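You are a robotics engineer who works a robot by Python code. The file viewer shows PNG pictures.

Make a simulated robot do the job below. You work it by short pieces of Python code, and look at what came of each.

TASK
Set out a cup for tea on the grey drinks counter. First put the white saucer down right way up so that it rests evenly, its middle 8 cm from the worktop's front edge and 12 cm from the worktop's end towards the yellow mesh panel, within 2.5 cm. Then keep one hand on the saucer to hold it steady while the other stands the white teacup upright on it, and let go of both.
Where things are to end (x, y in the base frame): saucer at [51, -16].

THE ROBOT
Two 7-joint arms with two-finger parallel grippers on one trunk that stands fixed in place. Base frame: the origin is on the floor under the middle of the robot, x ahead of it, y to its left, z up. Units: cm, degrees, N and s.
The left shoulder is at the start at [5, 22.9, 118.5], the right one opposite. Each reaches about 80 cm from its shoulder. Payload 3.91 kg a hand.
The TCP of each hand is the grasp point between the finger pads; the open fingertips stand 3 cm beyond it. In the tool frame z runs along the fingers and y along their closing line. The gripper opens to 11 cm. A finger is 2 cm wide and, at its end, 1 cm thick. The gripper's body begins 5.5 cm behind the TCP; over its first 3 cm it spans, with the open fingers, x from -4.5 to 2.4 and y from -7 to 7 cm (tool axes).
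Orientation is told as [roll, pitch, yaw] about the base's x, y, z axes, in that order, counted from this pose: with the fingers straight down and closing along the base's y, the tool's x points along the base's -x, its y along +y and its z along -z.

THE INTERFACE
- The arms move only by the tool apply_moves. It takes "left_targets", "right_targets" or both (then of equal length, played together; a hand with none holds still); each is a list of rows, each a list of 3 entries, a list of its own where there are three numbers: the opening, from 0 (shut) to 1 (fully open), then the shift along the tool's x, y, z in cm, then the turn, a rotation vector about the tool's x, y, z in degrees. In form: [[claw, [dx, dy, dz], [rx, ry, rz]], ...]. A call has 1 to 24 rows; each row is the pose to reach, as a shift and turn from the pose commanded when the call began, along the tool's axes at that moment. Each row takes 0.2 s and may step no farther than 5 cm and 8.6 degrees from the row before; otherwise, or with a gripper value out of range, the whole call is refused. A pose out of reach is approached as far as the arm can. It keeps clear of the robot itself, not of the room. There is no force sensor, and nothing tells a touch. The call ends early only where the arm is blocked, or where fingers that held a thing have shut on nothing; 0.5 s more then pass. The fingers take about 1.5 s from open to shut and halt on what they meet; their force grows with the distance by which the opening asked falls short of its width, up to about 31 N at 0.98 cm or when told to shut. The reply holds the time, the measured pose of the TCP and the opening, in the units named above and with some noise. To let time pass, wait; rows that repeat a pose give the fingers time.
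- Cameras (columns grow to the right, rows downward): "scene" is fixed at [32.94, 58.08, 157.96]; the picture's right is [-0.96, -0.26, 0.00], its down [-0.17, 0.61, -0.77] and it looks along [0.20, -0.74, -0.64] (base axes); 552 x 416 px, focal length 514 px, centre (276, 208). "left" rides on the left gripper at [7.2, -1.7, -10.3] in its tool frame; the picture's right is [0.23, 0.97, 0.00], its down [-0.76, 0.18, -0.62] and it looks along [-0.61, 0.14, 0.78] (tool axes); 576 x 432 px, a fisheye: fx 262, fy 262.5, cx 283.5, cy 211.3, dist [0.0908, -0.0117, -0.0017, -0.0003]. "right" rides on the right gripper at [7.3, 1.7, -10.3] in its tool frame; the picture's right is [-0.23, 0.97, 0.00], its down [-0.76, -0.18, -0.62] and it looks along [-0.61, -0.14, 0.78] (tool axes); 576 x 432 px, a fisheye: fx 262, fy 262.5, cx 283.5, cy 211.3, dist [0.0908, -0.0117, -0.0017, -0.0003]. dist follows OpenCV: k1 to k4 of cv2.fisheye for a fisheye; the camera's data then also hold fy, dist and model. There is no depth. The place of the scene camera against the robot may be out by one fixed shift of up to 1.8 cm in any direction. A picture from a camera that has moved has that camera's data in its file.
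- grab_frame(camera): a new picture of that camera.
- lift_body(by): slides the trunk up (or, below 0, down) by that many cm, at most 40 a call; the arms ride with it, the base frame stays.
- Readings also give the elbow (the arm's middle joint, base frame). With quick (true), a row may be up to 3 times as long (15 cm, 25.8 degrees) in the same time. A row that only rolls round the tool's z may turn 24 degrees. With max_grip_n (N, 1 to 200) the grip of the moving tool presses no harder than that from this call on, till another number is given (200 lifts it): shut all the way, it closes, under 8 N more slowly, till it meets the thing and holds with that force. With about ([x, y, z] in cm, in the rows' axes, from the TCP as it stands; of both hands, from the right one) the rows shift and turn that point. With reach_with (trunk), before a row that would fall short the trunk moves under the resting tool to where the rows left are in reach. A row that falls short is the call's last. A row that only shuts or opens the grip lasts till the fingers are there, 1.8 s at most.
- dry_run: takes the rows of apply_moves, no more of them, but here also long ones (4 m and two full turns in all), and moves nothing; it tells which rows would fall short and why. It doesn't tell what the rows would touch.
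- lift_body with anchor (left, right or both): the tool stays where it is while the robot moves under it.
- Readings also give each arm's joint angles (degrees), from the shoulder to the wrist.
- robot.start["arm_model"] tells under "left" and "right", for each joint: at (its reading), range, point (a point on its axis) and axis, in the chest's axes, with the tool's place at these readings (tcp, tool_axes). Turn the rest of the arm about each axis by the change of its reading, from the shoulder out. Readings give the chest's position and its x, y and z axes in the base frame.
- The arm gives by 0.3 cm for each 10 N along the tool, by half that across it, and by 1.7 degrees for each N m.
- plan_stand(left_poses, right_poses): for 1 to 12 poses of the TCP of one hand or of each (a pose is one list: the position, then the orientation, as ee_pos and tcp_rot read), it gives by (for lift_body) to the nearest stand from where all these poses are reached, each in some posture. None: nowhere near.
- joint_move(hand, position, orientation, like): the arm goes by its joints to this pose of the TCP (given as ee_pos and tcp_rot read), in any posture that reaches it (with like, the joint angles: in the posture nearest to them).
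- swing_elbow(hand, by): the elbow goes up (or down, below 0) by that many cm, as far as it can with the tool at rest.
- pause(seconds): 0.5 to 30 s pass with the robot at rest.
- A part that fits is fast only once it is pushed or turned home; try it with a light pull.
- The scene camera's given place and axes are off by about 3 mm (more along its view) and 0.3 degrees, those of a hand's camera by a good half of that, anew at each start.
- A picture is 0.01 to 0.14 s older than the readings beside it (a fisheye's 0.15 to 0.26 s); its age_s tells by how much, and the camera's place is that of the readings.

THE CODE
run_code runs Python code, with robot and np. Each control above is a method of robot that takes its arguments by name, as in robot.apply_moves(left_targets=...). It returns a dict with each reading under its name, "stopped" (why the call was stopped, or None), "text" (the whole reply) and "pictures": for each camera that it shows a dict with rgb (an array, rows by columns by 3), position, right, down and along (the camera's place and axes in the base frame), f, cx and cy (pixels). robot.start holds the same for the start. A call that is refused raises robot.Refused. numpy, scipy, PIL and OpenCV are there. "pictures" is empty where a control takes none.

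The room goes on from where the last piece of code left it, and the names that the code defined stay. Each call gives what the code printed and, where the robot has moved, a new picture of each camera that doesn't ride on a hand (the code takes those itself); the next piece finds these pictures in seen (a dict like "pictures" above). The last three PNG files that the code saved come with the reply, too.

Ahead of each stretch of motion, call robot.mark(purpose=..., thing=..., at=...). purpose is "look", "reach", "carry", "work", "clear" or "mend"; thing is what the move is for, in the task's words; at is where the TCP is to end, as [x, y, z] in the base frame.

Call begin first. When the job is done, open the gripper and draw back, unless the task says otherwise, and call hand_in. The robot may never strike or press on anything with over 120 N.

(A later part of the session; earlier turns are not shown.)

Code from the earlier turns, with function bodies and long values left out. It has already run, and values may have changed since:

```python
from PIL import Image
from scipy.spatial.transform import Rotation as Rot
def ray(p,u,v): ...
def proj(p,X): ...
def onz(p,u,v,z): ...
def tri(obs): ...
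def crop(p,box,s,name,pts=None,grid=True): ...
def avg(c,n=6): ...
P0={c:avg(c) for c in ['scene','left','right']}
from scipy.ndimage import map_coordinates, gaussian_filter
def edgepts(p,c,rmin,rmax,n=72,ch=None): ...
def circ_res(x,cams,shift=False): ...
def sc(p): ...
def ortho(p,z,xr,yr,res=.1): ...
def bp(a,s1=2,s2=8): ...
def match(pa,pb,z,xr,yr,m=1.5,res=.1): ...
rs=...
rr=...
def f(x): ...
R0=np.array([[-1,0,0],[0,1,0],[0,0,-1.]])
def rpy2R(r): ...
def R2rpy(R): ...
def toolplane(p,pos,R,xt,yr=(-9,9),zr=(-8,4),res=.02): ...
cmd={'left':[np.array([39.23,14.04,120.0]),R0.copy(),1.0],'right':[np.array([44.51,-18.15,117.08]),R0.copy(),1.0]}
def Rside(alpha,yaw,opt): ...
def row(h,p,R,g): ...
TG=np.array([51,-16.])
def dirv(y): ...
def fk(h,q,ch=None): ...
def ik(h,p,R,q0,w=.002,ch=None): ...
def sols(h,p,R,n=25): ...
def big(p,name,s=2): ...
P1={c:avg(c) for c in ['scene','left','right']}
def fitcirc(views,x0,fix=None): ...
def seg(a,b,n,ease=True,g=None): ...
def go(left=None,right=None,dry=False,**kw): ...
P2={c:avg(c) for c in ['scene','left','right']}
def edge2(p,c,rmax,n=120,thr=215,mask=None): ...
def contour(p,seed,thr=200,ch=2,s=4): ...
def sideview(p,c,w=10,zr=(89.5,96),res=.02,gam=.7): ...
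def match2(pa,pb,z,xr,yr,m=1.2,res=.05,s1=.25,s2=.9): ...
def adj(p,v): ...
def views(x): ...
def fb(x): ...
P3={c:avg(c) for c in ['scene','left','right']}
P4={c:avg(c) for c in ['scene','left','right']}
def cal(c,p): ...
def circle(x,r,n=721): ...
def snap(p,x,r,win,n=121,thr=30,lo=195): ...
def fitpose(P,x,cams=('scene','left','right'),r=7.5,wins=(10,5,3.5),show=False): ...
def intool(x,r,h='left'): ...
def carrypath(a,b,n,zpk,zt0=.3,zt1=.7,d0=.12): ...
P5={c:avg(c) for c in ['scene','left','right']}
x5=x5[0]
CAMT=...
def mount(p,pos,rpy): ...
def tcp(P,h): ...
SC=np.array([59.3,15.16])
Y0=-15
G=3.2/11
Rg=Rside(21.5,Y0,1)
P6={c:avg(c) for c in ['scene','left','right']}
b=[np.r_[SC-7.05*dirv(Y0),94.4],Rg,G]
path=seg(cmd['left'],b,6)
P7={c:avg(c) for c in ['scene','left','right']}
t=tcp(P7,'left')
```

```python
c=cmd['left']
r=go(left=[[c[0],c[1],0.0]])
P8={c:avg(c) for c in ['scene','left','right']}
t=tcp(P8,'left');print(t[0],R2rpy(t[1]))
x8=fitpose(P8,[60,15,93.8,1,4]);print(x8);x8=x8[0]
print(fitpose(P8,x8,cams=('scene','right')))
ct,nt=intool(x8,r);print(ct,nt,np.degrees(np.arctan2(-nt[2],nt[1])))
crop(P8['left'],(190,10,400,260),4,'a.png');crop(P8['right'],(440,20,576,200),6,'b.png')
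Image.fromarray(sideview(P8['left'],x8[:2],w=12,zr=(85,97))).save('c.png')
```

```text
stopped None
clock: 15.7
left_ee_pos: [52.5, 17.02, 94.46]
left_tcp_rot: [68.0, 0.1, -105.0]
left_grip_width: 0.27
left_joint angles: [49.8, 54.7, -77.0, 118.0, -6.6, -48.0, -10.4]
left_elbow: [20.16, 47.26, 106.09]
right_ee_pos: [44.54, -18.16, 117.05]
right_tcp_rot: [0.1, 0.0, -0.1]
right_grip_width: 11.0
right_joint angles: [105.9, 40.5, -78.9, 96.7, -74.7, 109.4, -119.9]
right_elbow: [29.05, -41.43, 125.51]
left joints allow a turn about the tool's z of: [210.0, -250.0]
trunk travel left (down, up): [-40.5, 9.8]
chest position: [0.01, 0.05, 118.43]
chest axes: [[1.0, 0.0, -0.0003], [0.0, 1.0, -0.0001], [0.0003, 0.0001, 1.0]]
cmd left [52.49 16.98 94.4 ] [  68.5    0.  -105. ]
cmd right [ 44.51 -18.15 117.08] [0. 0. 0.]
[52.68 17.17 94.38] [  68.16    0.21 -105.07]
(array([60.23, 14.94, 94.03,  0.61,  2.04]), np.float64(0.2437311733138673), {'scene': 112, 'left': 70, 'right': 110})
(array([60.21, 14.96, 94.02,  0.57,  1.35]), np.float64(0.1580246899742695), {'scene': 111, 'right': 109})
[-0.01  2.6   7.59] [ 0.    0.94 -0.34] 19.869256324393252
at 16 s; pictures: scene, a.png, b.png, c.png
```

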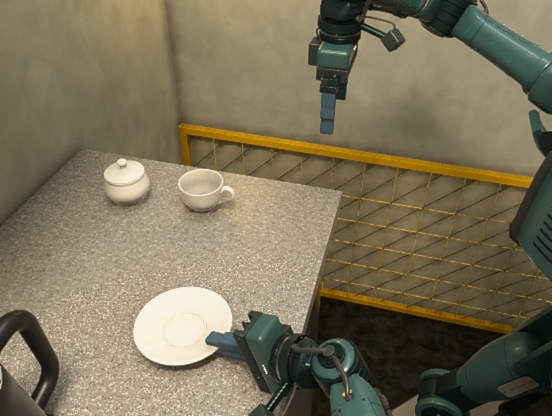

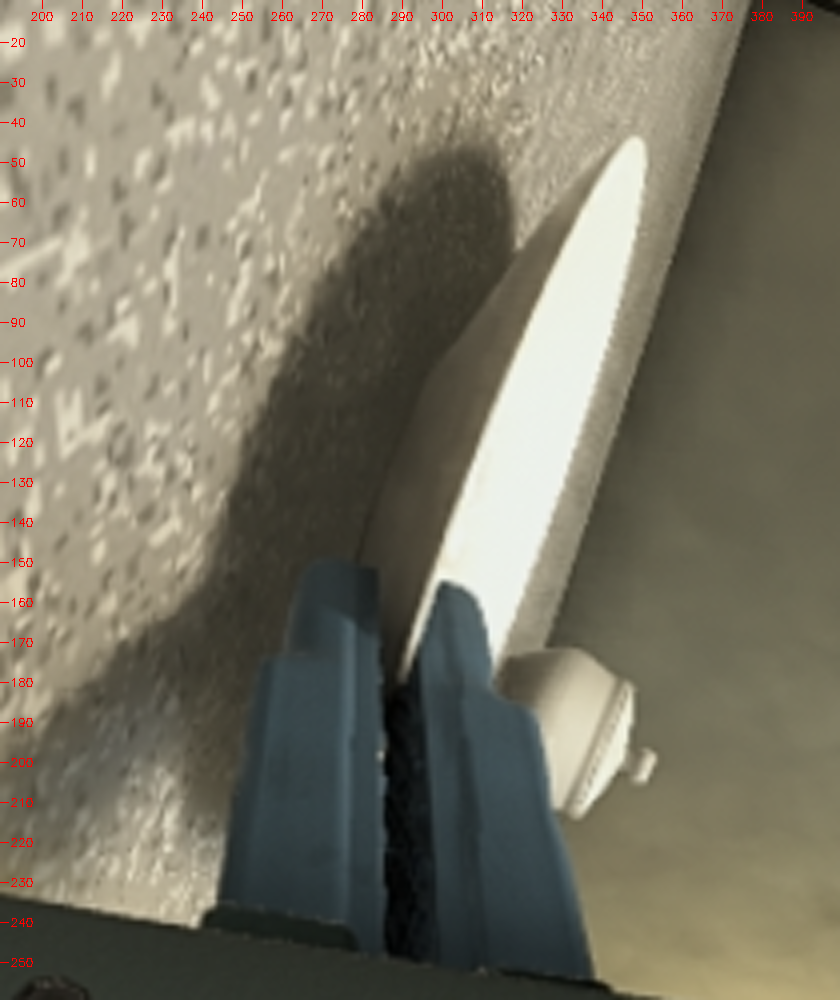

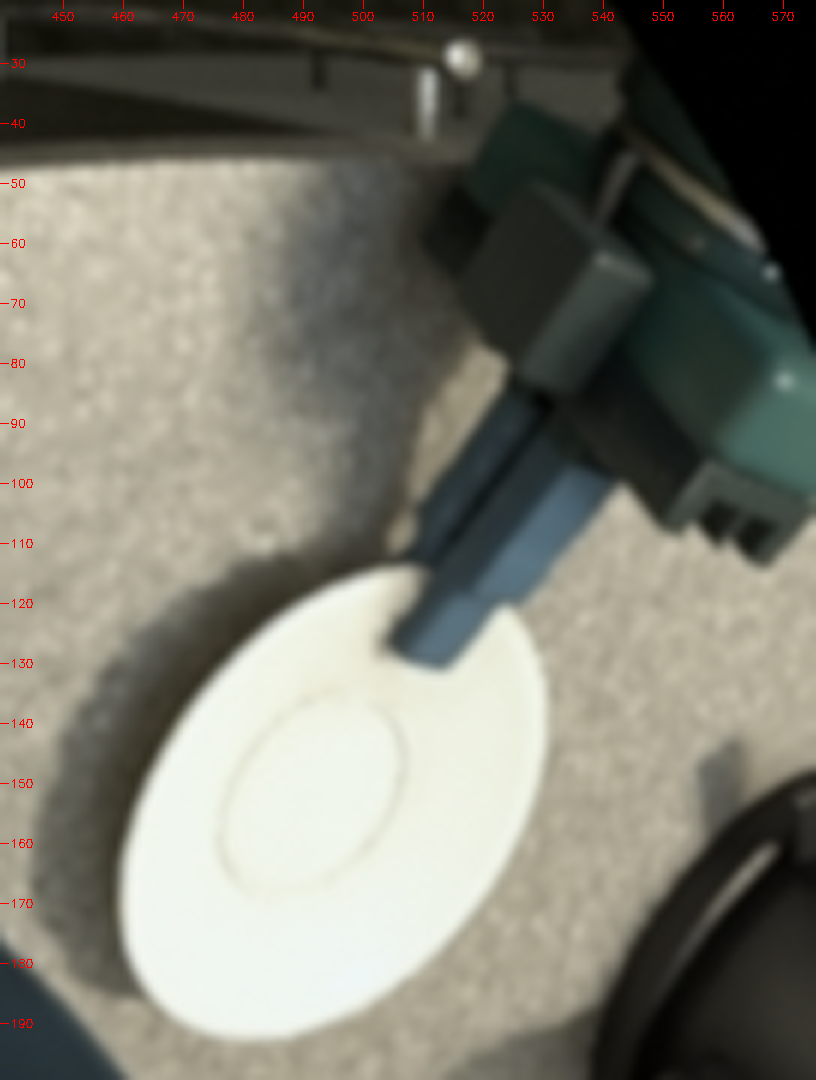

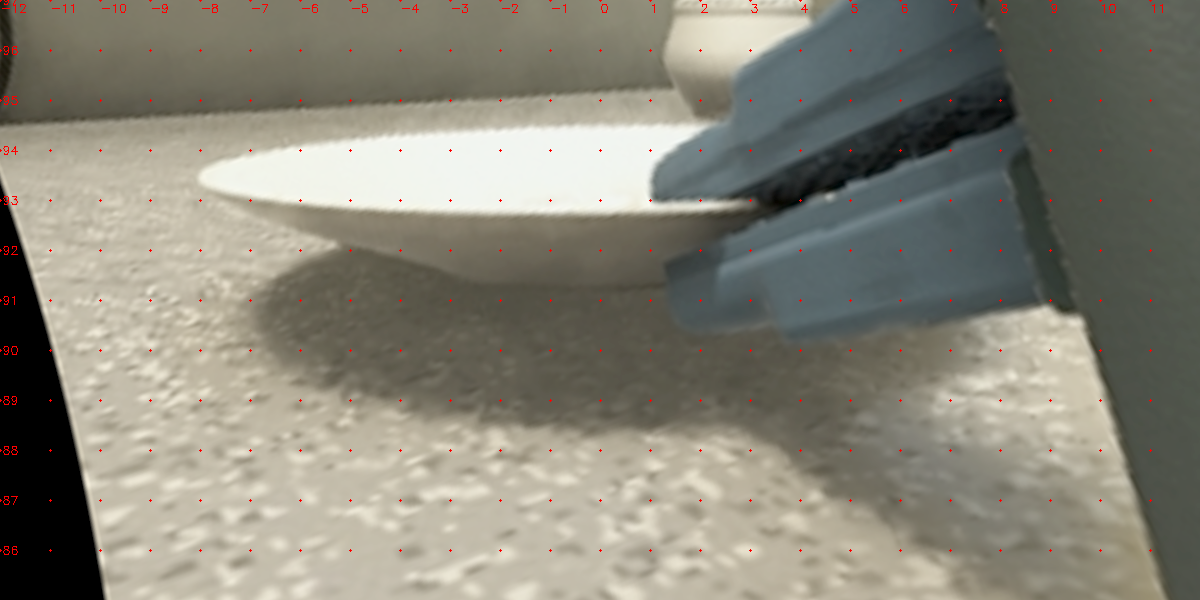

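```python
import time
g=robot.grab_frame(camera='left');print({k:v for k,v in g.items() if k!='pictures'})
P8b={c:avg(c) for c in ['scene','left','right']}
print(fitpose(P8b,x8))
print(np.abs(P8b['left']['rgb'].astype(int)-P8['left']['rgb']).max())
Y1=-38
Rp=Rside(20,Y1,1);pe=np.r_[TG,93.1+.8]-Rp@ct;print(pe)
_=go(left=seg(cmd['left'],[pe,Rp,0.0],14),dry=True)
```

```text
{'stopped': None, 'text': 'taken', 'taken': ''}
(array([60.23, 14.94, 94.02,  0.61,  2.04]), np.float64(0.24653936471845597), {'scene': 112, 'left': 70, 'right': 108})
6
[ 44.69 -11.06  94.05]
every row is in reach
at 16 s; pictures: scene
```

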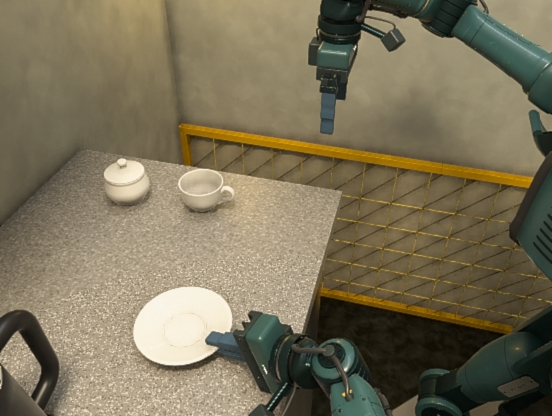

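```python
robot.mark(purpose='carry',thing='white saucer',at=[44.7,-11.1,93.3])
a=cmd['left'];mid=seg(a,[pe,Rp,0.0],10,ease=False)[3];mid[0][2]=94.45
r=go(left=seg(a,mid,7))
P9={c:avg(c,3) for c in ['scene','left','right']}
def pred(r):
    R=rpy2R(r['left_tcp_rot']);n=R@nt;return np.r_[np.array(r['left_ee_pos'])+R@ct,-np.degrees(n[1]),np.degrees(n[0])]
x9=fitpose(P9,pred(r));print(x9,pred(r));x9=x9[0]
c2,n2=intool(x9,r);print(c2,n2,np.degrees(np.arctan2(-n2[2],n2[1])))
crop(P9['left'],(190,10,400,260),4,'a.png');big(P9['right'],'b.png')
```

```text
stopped None
clock: 17.7
left_ee_pos: [49.28, 5.67, 94.39]
left_tcp_rot: [68.7, 0.1, -114.2]
left_grip_width: 0.26
left_joint angles: [50.8, 40.8, -81.2, 119.0, -8.6, -54.7, -14.5]
left_elbow: [24.32, 41.55, 103.0]
right_ee_pos: [44.53, -18.17, 117.05]
right_tcp_rot: [0.1, 0.0, -0.1]
right_grip_width: 11.0
right_joint angles: [105.9, 40.5, -78.9, 96.7, -74.7, 109.4, -119.9]
right_elbow: [29.05, -41.43, 125.51]
left joints allow a turn about the tool's z of: [220.0, -190.0]
trunk travel left (down, up): [-40.5, 9.8]
chest position: [-0.01, 0.04, 118.43]
chest axes: [[1.0, 0.0, -0.0002], [0.0, 1.0, 0.0], [0.0002, 0.0, 1.0]]
cmd left [49.37  5.77 94.45] [  69.1    -0.07 -114.2 ]
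cmd right [ 44.51 -18.15 117.08] [0. 0. 0.]
(array([56.63,  2.4 , 94.2 ,  0.59,  1.08]), np.float64(0.34445474481120286), {'scene': 110, 'left': 71, 'right': 65}) [56.59  2.38 94.05  0.64  1.28]
[0.03 2.74 7.56] [-0.    0.94 -0.34] 20.0734500990347
at 18 s; pictures: scene, a.png, b.png
```

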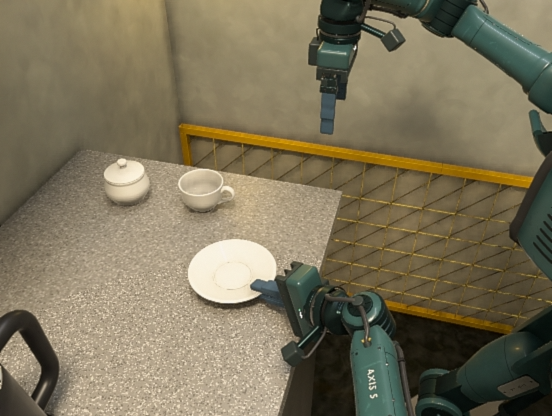

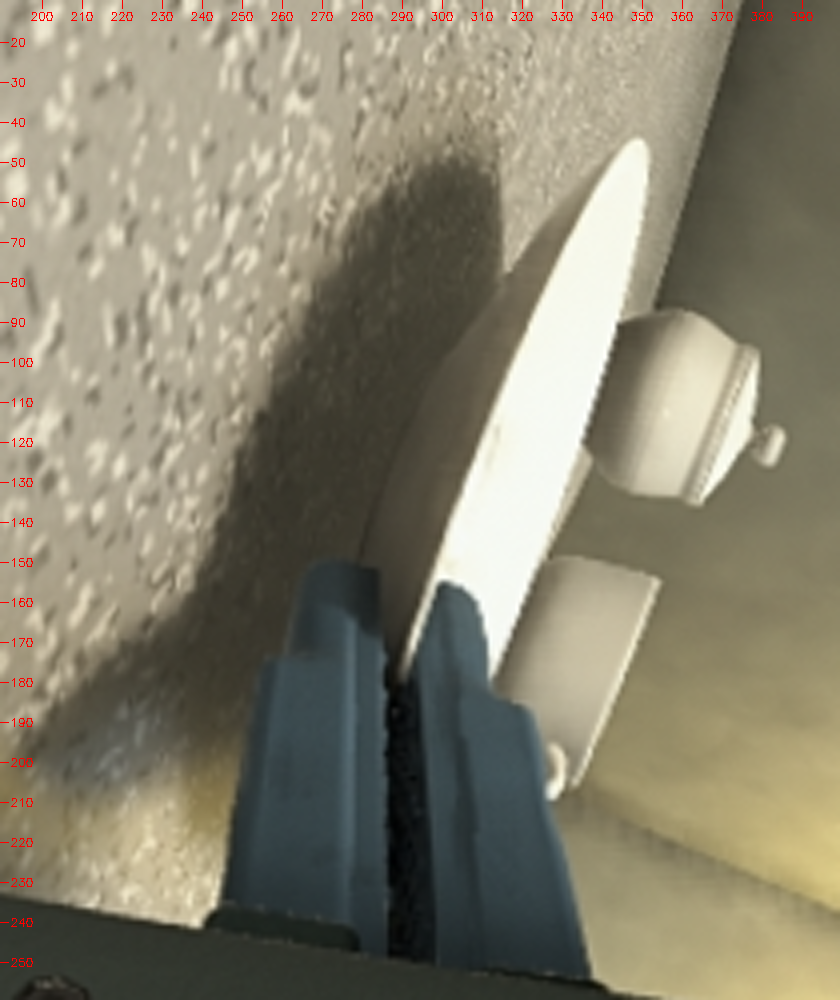

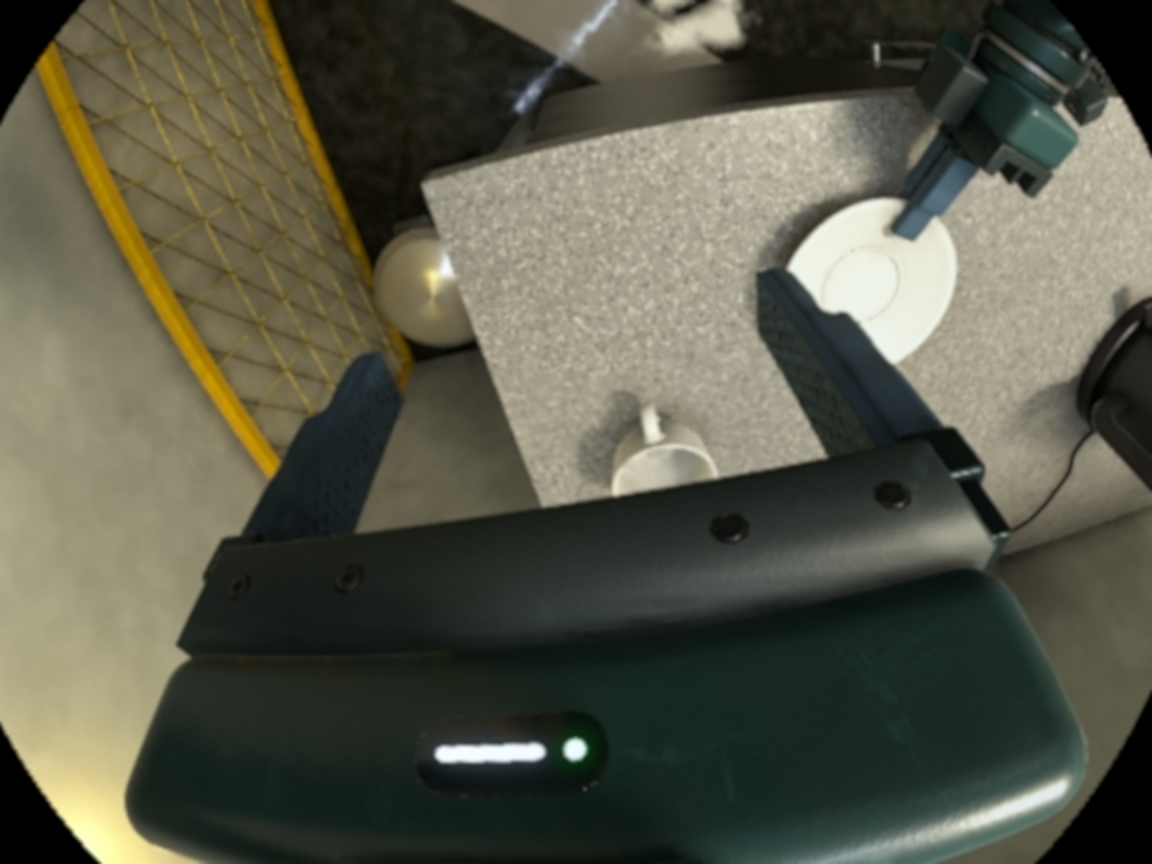

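```python
ct=np.array([0,2.66,7.58])
Rp=Rside(19.6,Y1,1);pe=np.r_[TG,0]-Rp@ct;pe[2]=93.85;pe[:2]+=[.05,.05]
path=seg(cmd['left'],[pe,Rp,0.0],11)
for i,w in enumerate(path): w[0][2]=94.45-.6*(lambda u:u*u*(3-2*u))(np.clip((i+1-5)/6,0,1))
r=go(left=path)
P10={c:avg(c,4) for c in ['scene','left','right']}
x10=fitpose(P10,pred(r));print(x10,pred(r));x10=x10[0]
print(fitpose(P10,x10,cams=('scene','right')),fitpose(P10,x10,cams=('left','right')))
c2,n2=intool(x10,r);print(c2,n2,np.degrees(np.arctan2(-n2[2],n2[1])))
t=tcp(P10,'left');print(t[0],R2rpy(t[1]))
crop(P10['left'],(190,10,400,260),4,'a.png');big(P10['right'],'b.png')
Image.fromarray(sideview(P10['left'],x10[:2],w=12,zr=(85,97),gam=.5)).save('c.png')
```

```text
stopped None
clock: 20.4
left_ee_pos: [44.63, -11.16, 93.94]
left_tcp_rot: [70.1, -0.3, -128.0]
left_grip_width: 0.26
left_joint angles: [51.5, 16.7, -87.0, 108.5, -10.6, -55.7, -18.6]
left_elbow: [28.76, 30.04, 99.63]
right_ee_pos: [44.53, -18.18, 117.04]
right_tcp_rot: [0.1, 0.0, -0.1]
right_grip_width: 11.0
right_joint angles: [105.8, 40.5, -78.9, 96.8, -74.8, 109.3, -119.8]
right_elbow: [28.68, -41.6, 125.72]
left joints allow a turn about the tool's z of: [230.0, -120.0]
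trunk travel left (down, up): [-40.5, 9.8]
chest position: [0.0, 0.03, 118.5]
chest axes: [[1.0, 0.0, -0.0002], [0.0, 1.0, 0.0001], [0.0002, -0.0001, 1.0]]
cmd left [ 44.72 -11.    93.85] [  70.4    0.  -128. ]
cmd right [ 44.51 -18.15 117.08] [0. 0. 0.]
(array([ 50.89, -16.12,  93.72,  -0.35,   0.12]), np.float64(0.2446659387585059), {'scene': 102, 'left': 72, 'right': 111}) [ 50.96 -16.11  93.86  -0.25   0.23]
(array([ 50.92, -16.13,  93.62,  -0.62,   0.2 ]), np.float64(0.17450658240227032), {'scene': 102, 'right': 111}) (array([ 50.86, -16.13,  93.73,  -0.46,   0.27]), np.float64(0.19999999999882717), {'left': 72, 'right': 111})
[-0.05  2.51  7.59] [ 0.    0.94 -0.34] 20.021804634270072
[ 44.82 -10.97  93.79] [  70.02   -0.05 -128.02]
at 20 s; pictures: scene, a.png, b.png, c.png
```

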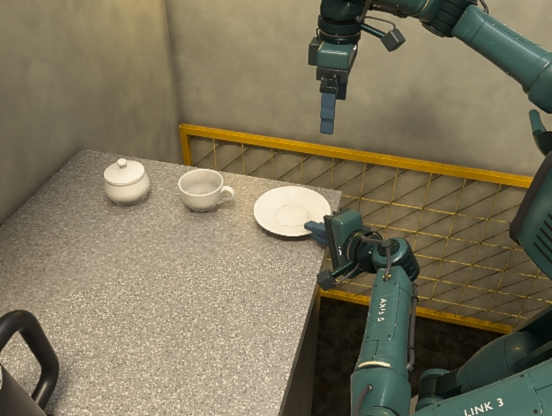

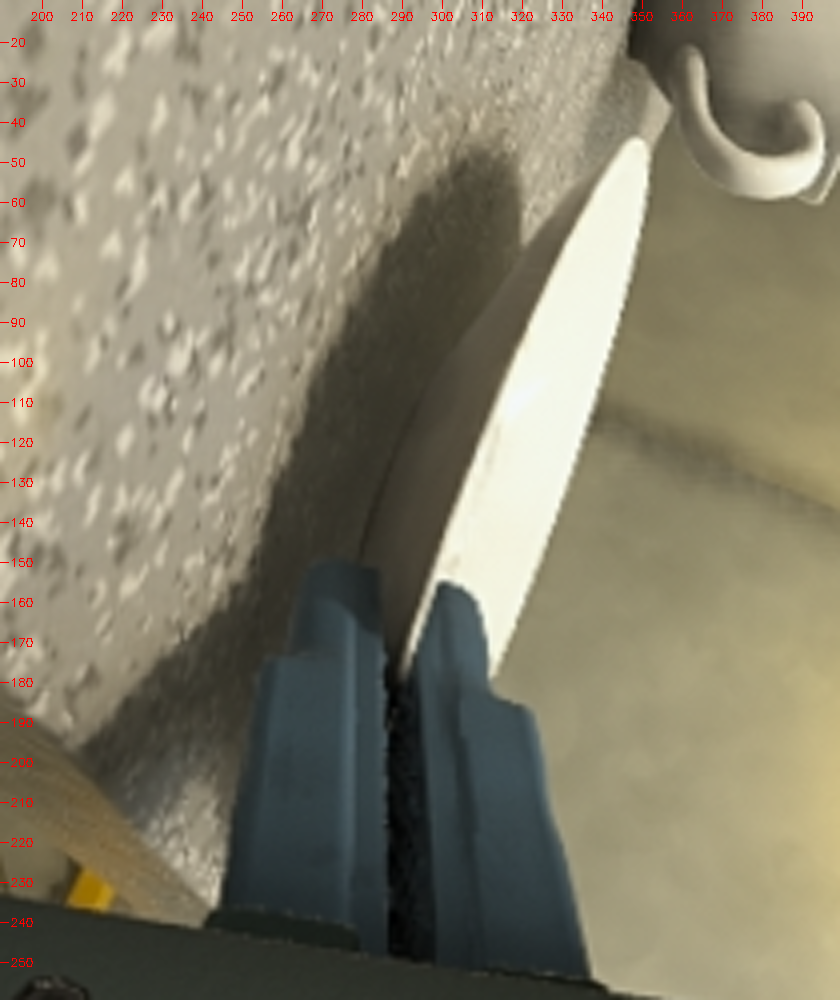

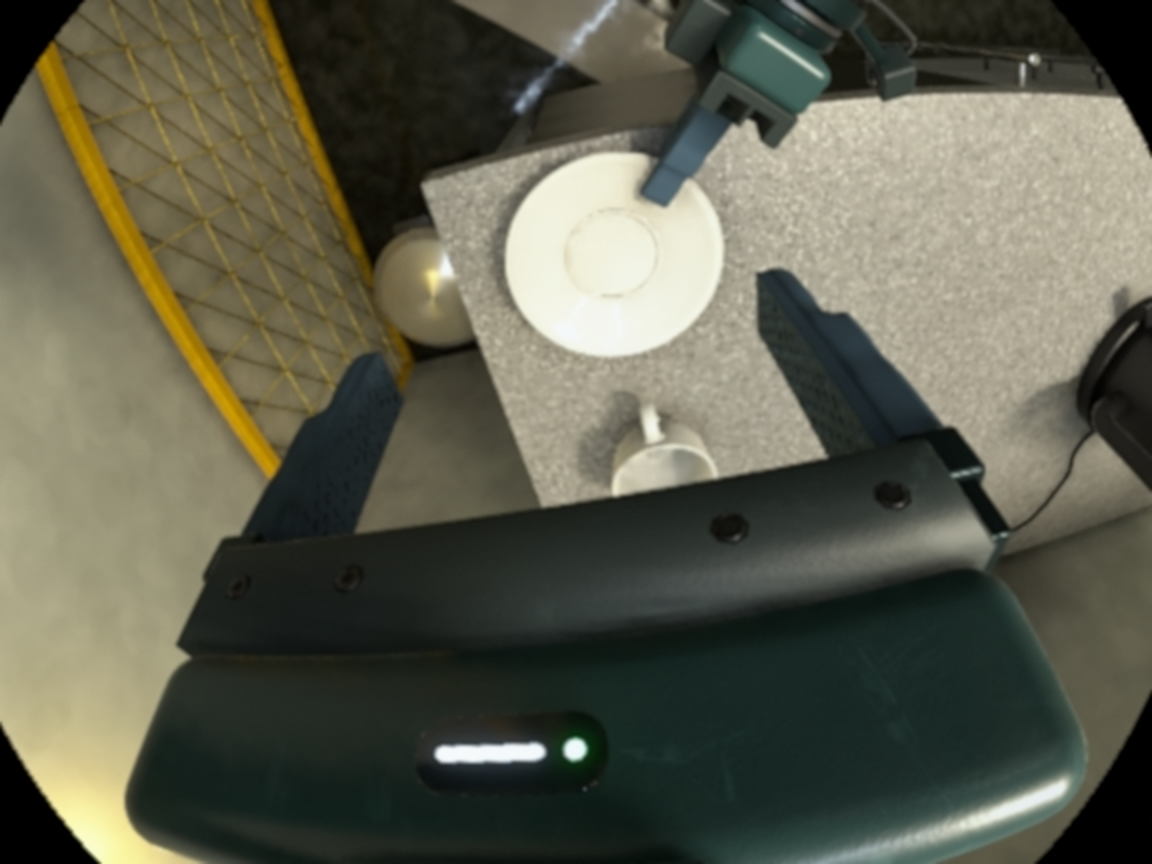

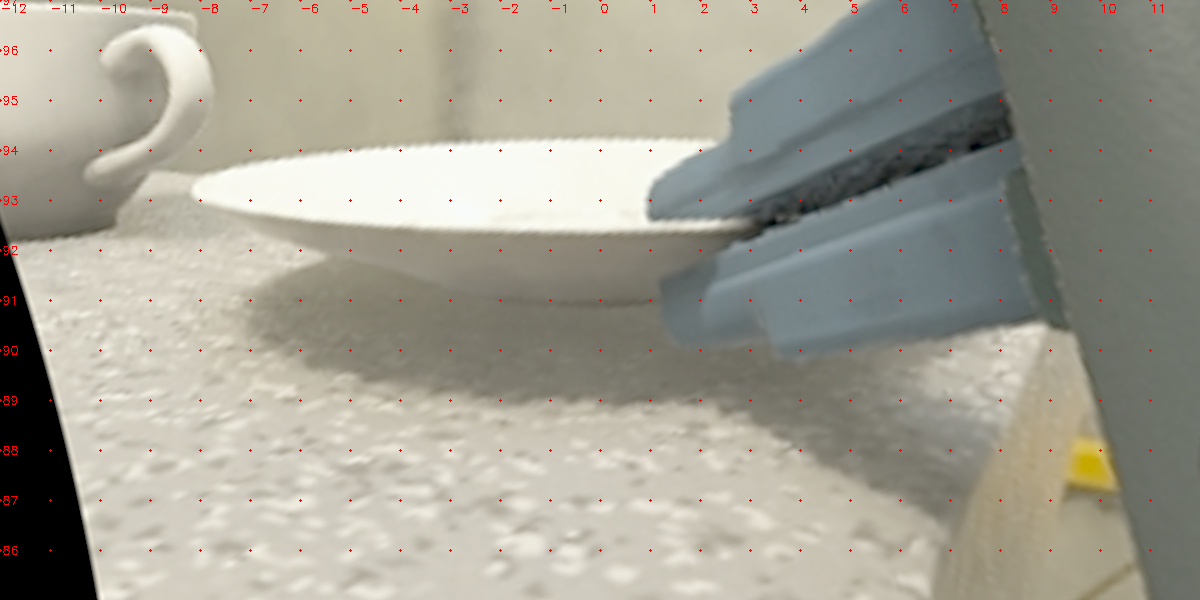

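```python
Rp=Rside(20.2,Y1,1);pe2=pe+[.05,.05,-.66]
r=go(left=seg(cmd['left'],[pe2,Rp,0.0],4))
P11={c:avg(c,4) for c in ['scene','left','right']}
x11=fitpose(P11,pred(r));print(x11,pred(r));x11=x11[0]
print(fitpose(P11,x11,cams=('scene','right')),fitpose(P11,x11,cams=('left','right')))
c2,n2=intool(x11,r);print(c2,n2,np.degrees(np.arctan2(-n2[2],n2[1])))
t=tcp(P11,'left');print(t[0],R2rpy(t[1]))
crop(P11['left'],(190,10,400,260),4,'a.png');big(P11['right'],'b.png')
Image.fromarray(sideview(P11['left'],x11[:2],w=12,zr=(85,97),gam=.5)).save('c.png')
```

```text
stopped None
clock: 21.6
left_ee_pos: [44.76, -11.03, 93.17]
left_tcp_rot: [69.8, -0.2, -127.9]
left_grip_width: 0.26
left_joint angles: [51.1, 16.7, -87.2, 107.7, -11.0, -55.1, -18.5]
left_elbow: [28.82, 29.74, 99.48]
right_ee_pos: [44.52, -18.17, 117.05]
right_tcp_rot: [0.1, 0.0, -0.1]
right_grip_width: 11.0
right_joint angles: [105.8, 40.5, -78.9, 96.8, -74.8, 109.3, -119.8]
right_elbow: [28.68, -41.6, 125.72]
left joints allow a turn about the tool's z of: [230.0, -120.0]
trunk travel left (down, up): [-40.5, 9.8]
chest position: [-0.01, 0.04, 118.5]
chest axes: [[1.0, 0.0, -0.0001], [0.0, 1.0, 0.0], [0.0001, 0.0, 1.0]]
cmd left [ 44.77 -10.95  93.19] [  69.8    0.  -128. ]
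cmd right [ 44.51 -18.15 117.08] [0. 0. 0.]
(array([ 51.02, -16.06,  93.09,  -0.28,   0.24]), np.float64(0.15859872775036185), {'scene': 102, 'left': 72, 'right': 112}) [ 51.1  -15.96  93.05   0.01   0.41]
(array([ 51.04, -16.07,  93.04,  -0.31,   0.54]), np.float64(0.16064709995565712), {'scene': 102, 'right': 112}) (array([ 51.  , -16.06,  93.1 ,  -0.35,   0.32]), np.float64(0.1524483223625237), {'left': 72, 'right': 112})
[-0.12  2.7   7.57] [ 0.    0.94 -0.34] 20.1794636936802
[ 44.99 -10.9   93.18] [  69.8    -0.08 -127.98]
at 22 s; pictures: scene, a.png, b.png, c.png
```

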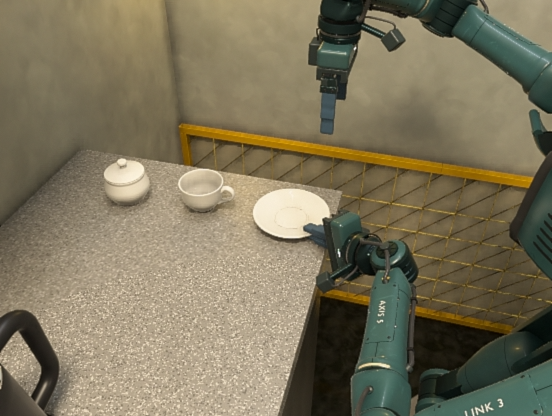

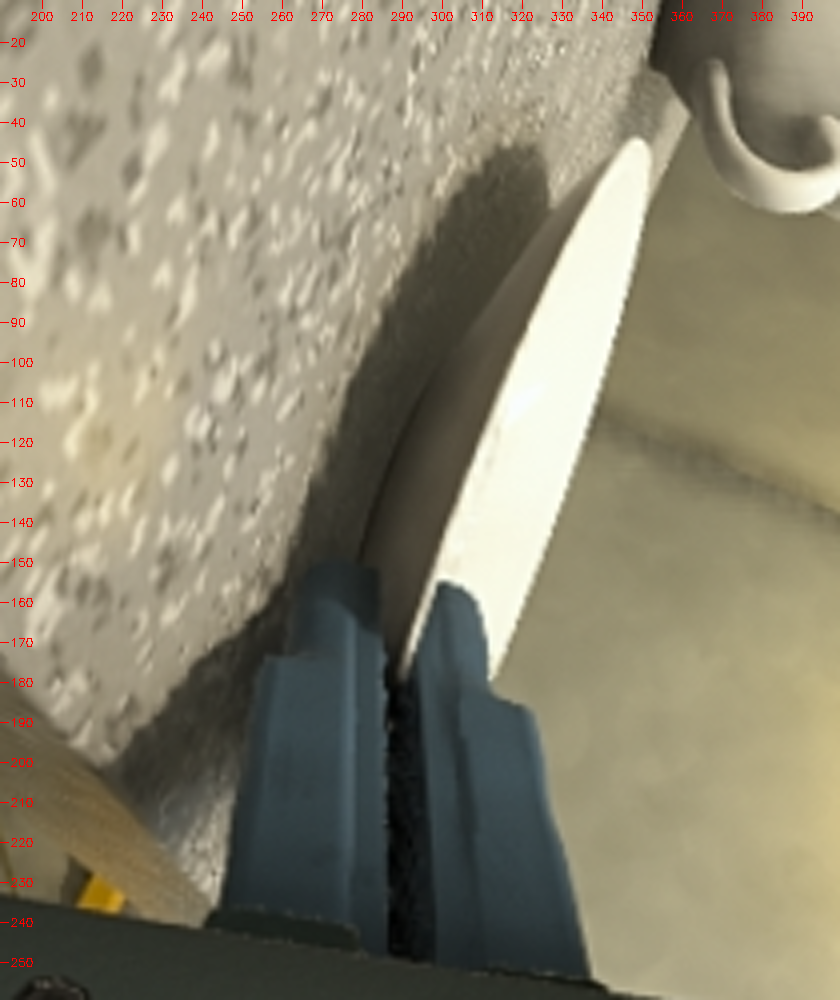

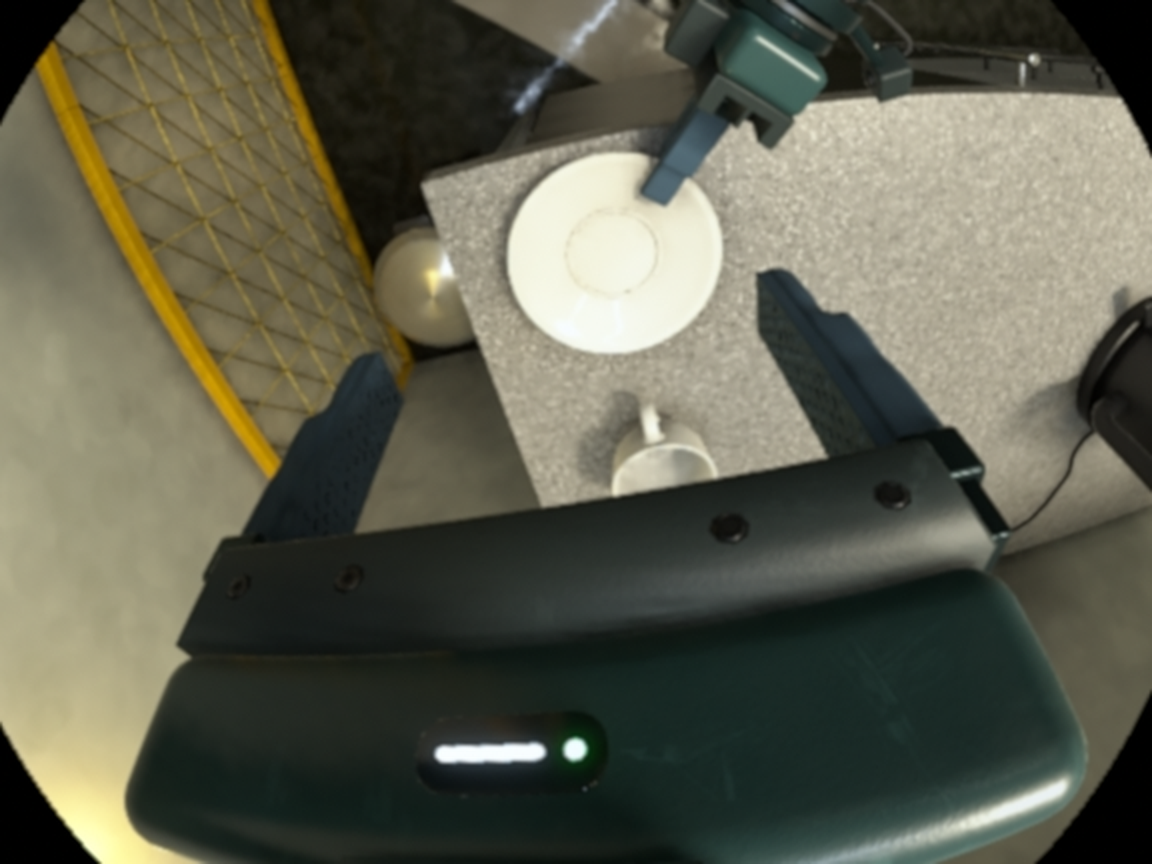

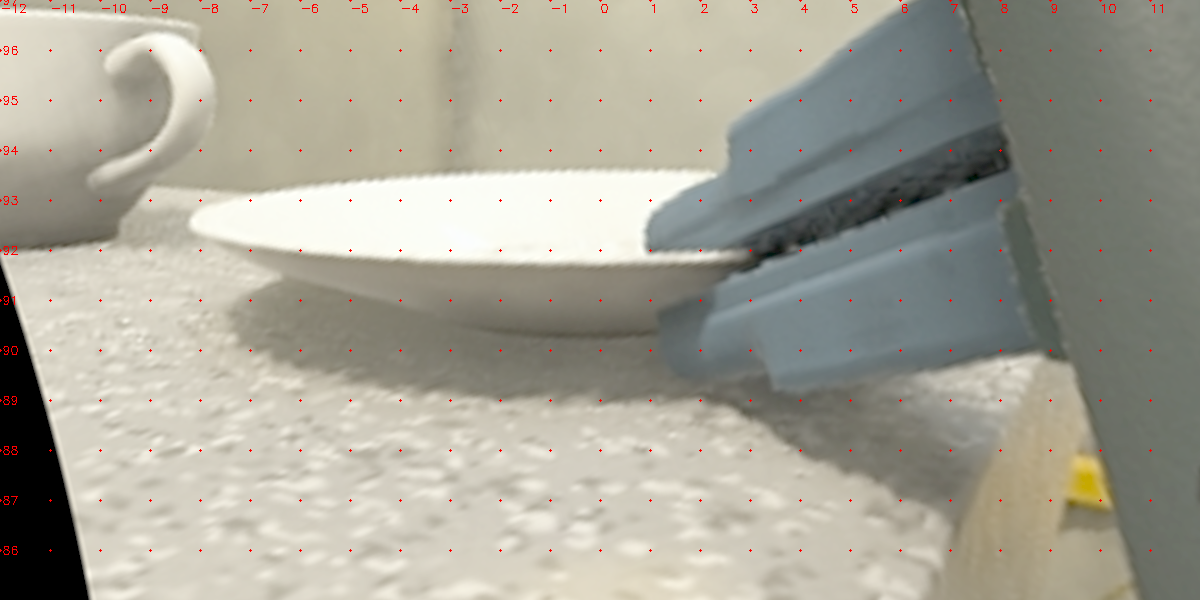

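```python
def Rtop(tilt,yaw): return rpy2R([0,-tilt,yaw])
Rc=Rtop(22,15);print(Rc[:,2])
CUP=np.array([69.2,-15.55]);pg=np.r_[CUP,96.5]
pre=[pg-8*Rc[:,2],Rc,1.0]
a=cmd['right'];path=seg(a,pre,12)
for i,w in enumerate(path):
    t=(i+1)/12;s=t*t*(3-2*t);w[0][2]=a[0][2]+(pre[0][2]-a[0][2])*s**1.8
_=go(right=path+[[pg,Rc,1.0],[pg+[0,0,5],Rc,1.0],[np.r_[TG,102],Rc,1.0],[np.r_[TG,97],Rc,1.0]],dry=True)
if 'every row is in reach' in _['text']:
    robot.mark(purpose='reach',thing='white teacup',at=pg.round(1).tolist())
    r=go(right=path)
    P12={c:avg(c,4) for c in ['scene','left','right']}
    big(P12['right'],'a.png');big(P12['left'],'b.png')
```

```text
[ 0.36  0.1  -0.93]
every row is in reach
stopped None
clock: 24.4
left_ee_pos: [44.75, -11.03, 93.16]
left_tcp_rot: [69.8, -0.2, -128.0]
left_grip_width: 0.26
left_joint angles: [51.2, 16.7, -87.1, 107.8, -10.8, -55.1, -18.6]
left_elbow: [28.78, 29.85, 99.47]
right_ee_pos: [66.33, -16.29, 103.91]
right_tcp_rot: [0.0, -22.1, 14.9]
right_grip_width: 11.0
right_joint angles: [93.5, 24.8, -90.5, 60.5, -95.7, 71.7, -158.2]
right_elbow: [33.79, -34.28, 120.06]
right joints allow a turn about the tool's z of: [330.0, -10.0]
trunk travel left (down, up): [-40.5, 9.8]
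chest position: [0.06, 0.05, 118.5]
chest axes: [[1.0, 0.0, 0.0], [0.0, 1.0, 0.0], [0.0, 0.0, 1.0]]
cmd left [ 44.77 -10.95  93.19] [  69.8    0.  -128. ]
cmd right [ 66.31 -16.33 103.92] [  0. -22.  15.]
at 24 s; pictures: scene, a.png, b.png
```

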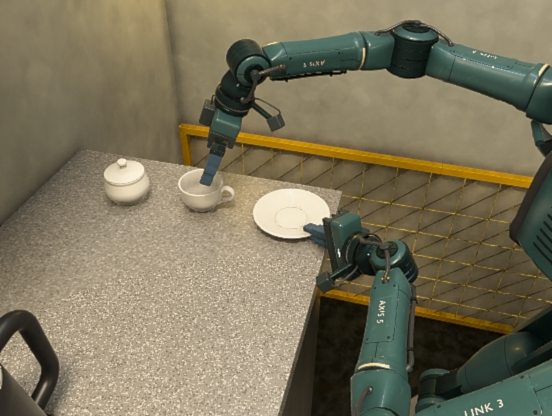

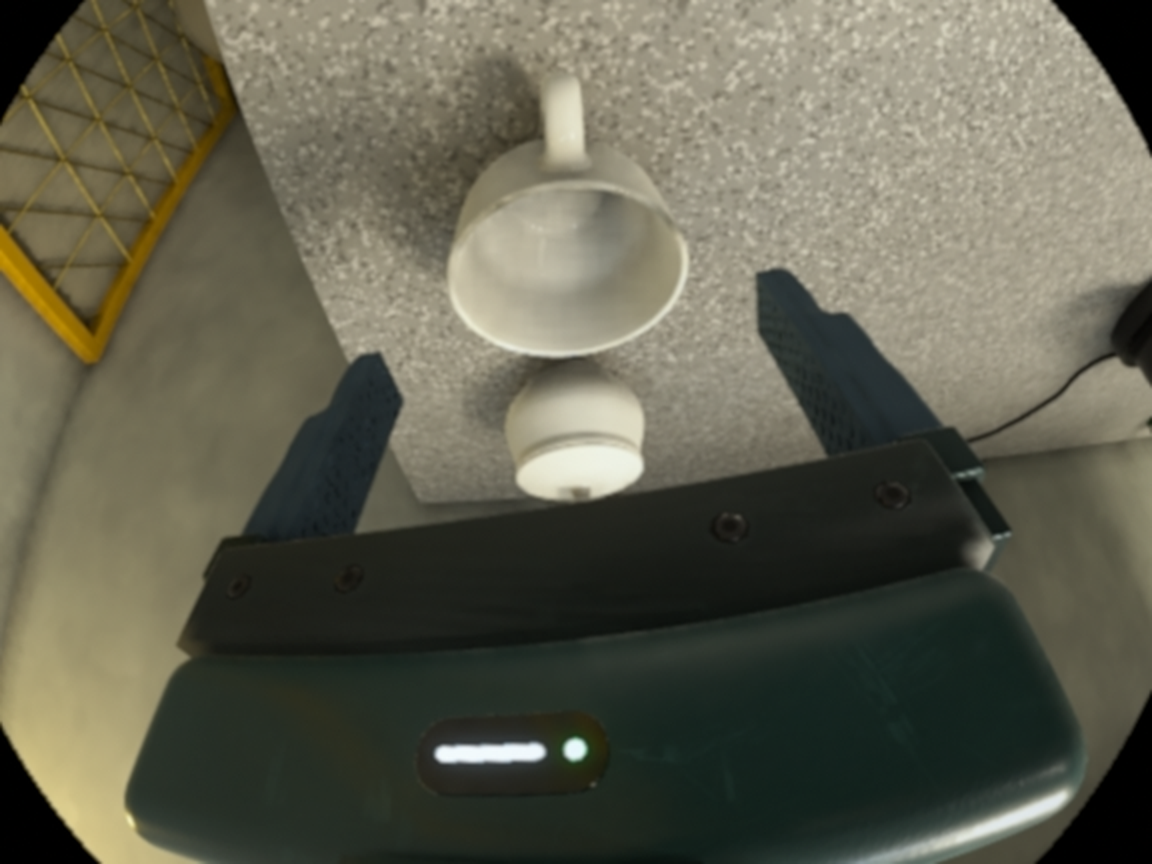

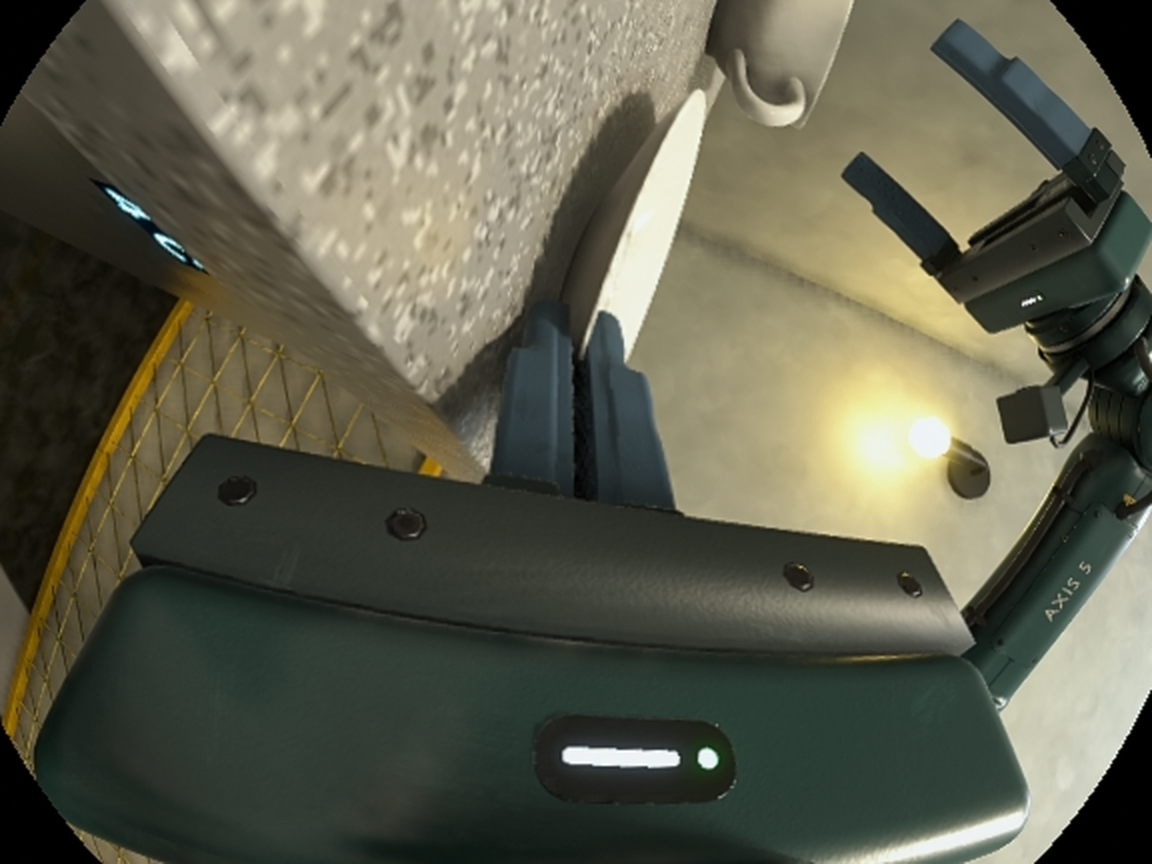

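```python
def ridge(p,x,r,win,n=61):
    uv=proj(p,circle(x,r,n));t=np.gradient(uv,axis=0);t/=np.linalg.norm(t,axis=1)[:,None];nn=np.c_[t[:,1],-t[:,0]]
    g=p['rgb'].astype(float).mean(2);out=[];ss=np.arange(-win-3,win+3,.1)
    for u,k in zip(uv[:-1],nn[:-1]):
        v=map_coordinates(g,[u[1]+ss*k[1],u[0]+ss*k[0]],order=1);m=np.minimum(v[30:-30]-v[:-60],v[30:-30]-v[60:]);j=np.argmax(2*v[30:-30]-v[:-60]-v[60:])
        if m[j]>6: out.append(u+ss[j+30]*k)
    return np.array(out)
pr=cal('right',P12['right']);e=ridge(pr,np.r_[CUP,97.05,0,0],4.24,6)
vs=[(pr,e),(cal('scene',P0['scene']),np.array(rs)),(cal('right',P0['right']),np.array(rr))]
xc=fitcirc(vs,[69.2,-15.55,97.05,4.24]);print(xc);xc=xc[0]
print(fitcirc(vs[:2],xc),fitcirc(vs[1:],xc))
t=tcp(P12,'right');print(t[0],R2rpy(t[1]))
crop(P12['right'],(205,25,365,195),6,'a.png',np.r_[e])
Image.fromarray(sideview(cal('left',P9['left']),xc[:2],w=8,zr=(89,100))).save('b.png')
Image.fromarray(toolplane(pr,t[0],t[1],1.0)).save('c.png')
```

```text
(array([ 69.23, -15.39,  97.27,   4.27]), np.float64(0.7483044050857088))
(array([ 69.24, -15.39,  97.27,   4.27]), np.float64(0.7975248905318076)) (array([ 69.22, -15.4 ,  97.2 ,   4.21]), np.float64(0.2062488752153143))
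[ 66.3  -16.38 103.95] [  0.07 -22.05  15.02]
at 24 s; pictures: a.png, b.png, c.png
```

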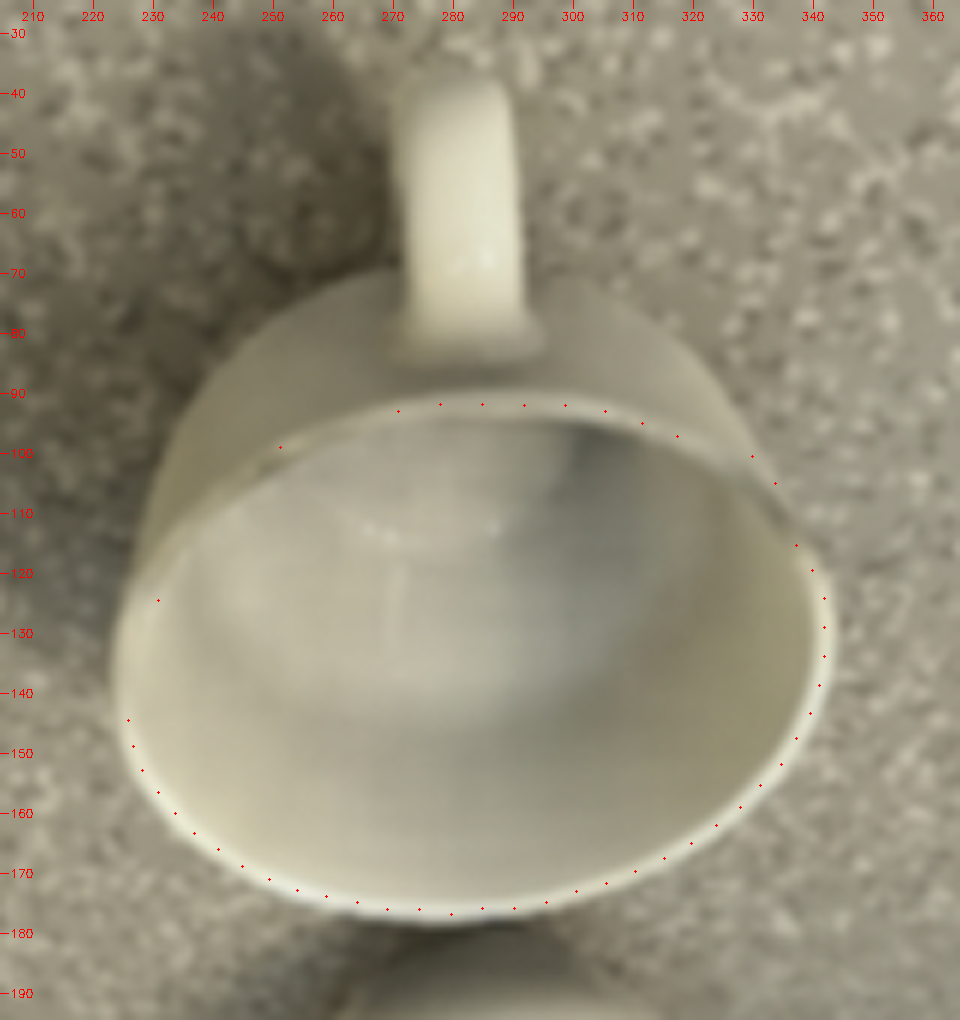

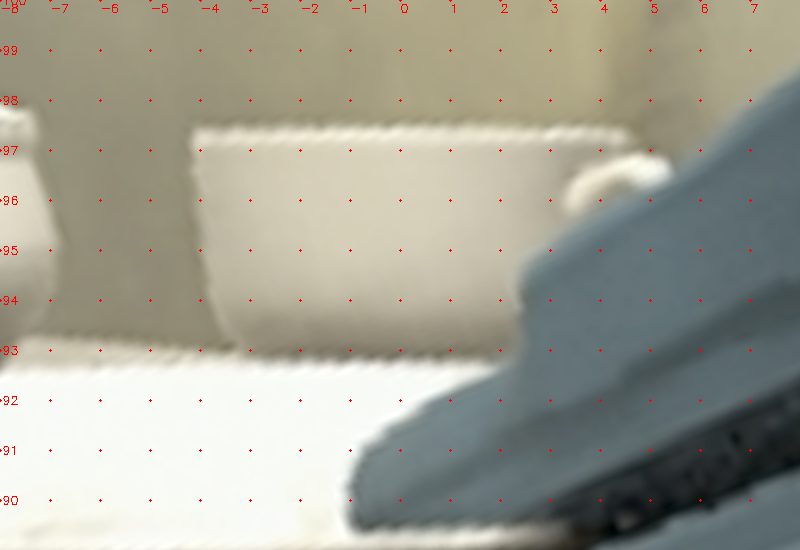

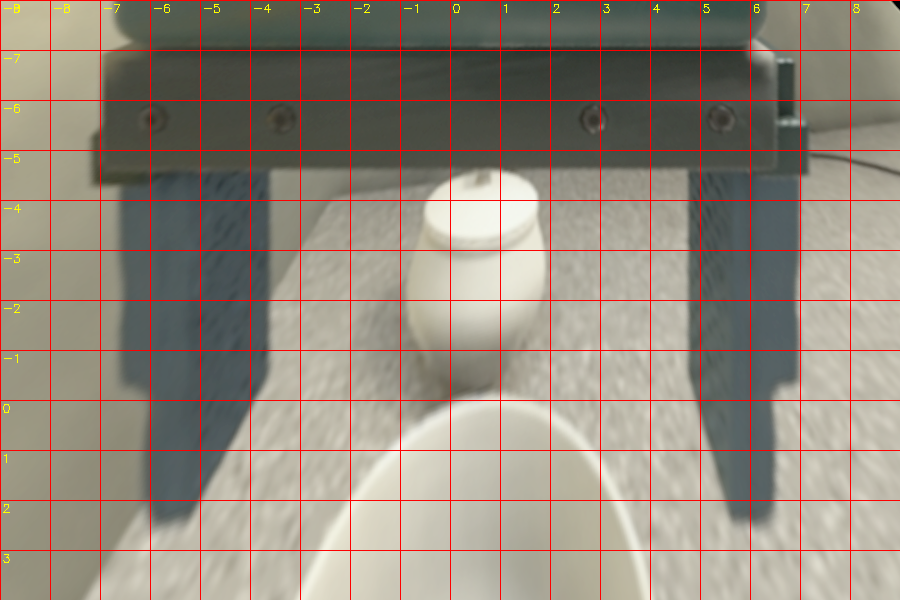

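```python
pg=np.array([69.33,-15.47,96.5])
path=seg(cmd['right'],[pg,Rc,1.0],6)+[[pg,Rc,0.0]]
r=go(right=path,max_grip_n=20)
P13={c:avg(c,4) for c in ['scene','left','right']}
big(P13['right'],'a.png');big(P13['left'],'b.png');crop(P13['scene'],(150,100,350,260),5,'c.png')
```

```text
stopped None
clock: 27.0
left_ee_pos: [44.75, -11.04, 93.16]
left_tcp_rot: [69.7, -0.2, -128.0]
left_grip_width: 0.26
left_joint angles: [51.2, 16.7, -87.1, 107.8, -10.8, -55.1, -18.6]
left_elbow: [28.78, 29.85, 99.47]
right_ee_pos: [69.35, -15.46, 96.59]
right_tcp_rot: [0.1, -22.0, 15.0]
right_grip_width: 8.75
right_joint angles: [86.1, 16.7, -91.3, 45.3, -96.5, 64.3, -164.9]
right_elbow: [35.12, -29.73, 116.59]
right joints allow a turn about the tool's z of: [340.0, 0.0]
trunk travel left (down, up): [-40.5, 9.8]
chest position: [0.06, 0.05, 118.5]
chest axes: [[1.0, 0.0, 0.0], [0.0, 1.0, 0.0], [0.0, 0.0, 1.0]]
cmd left [ 44.77 -10.95  93.19] [  69.8    0.  -128. ]
cmd right [ 69.33 -15.47  96.5 ] [ -0. -22.  15.]
at 27 s; pictures: scene, a.png, b.png, c.png
```

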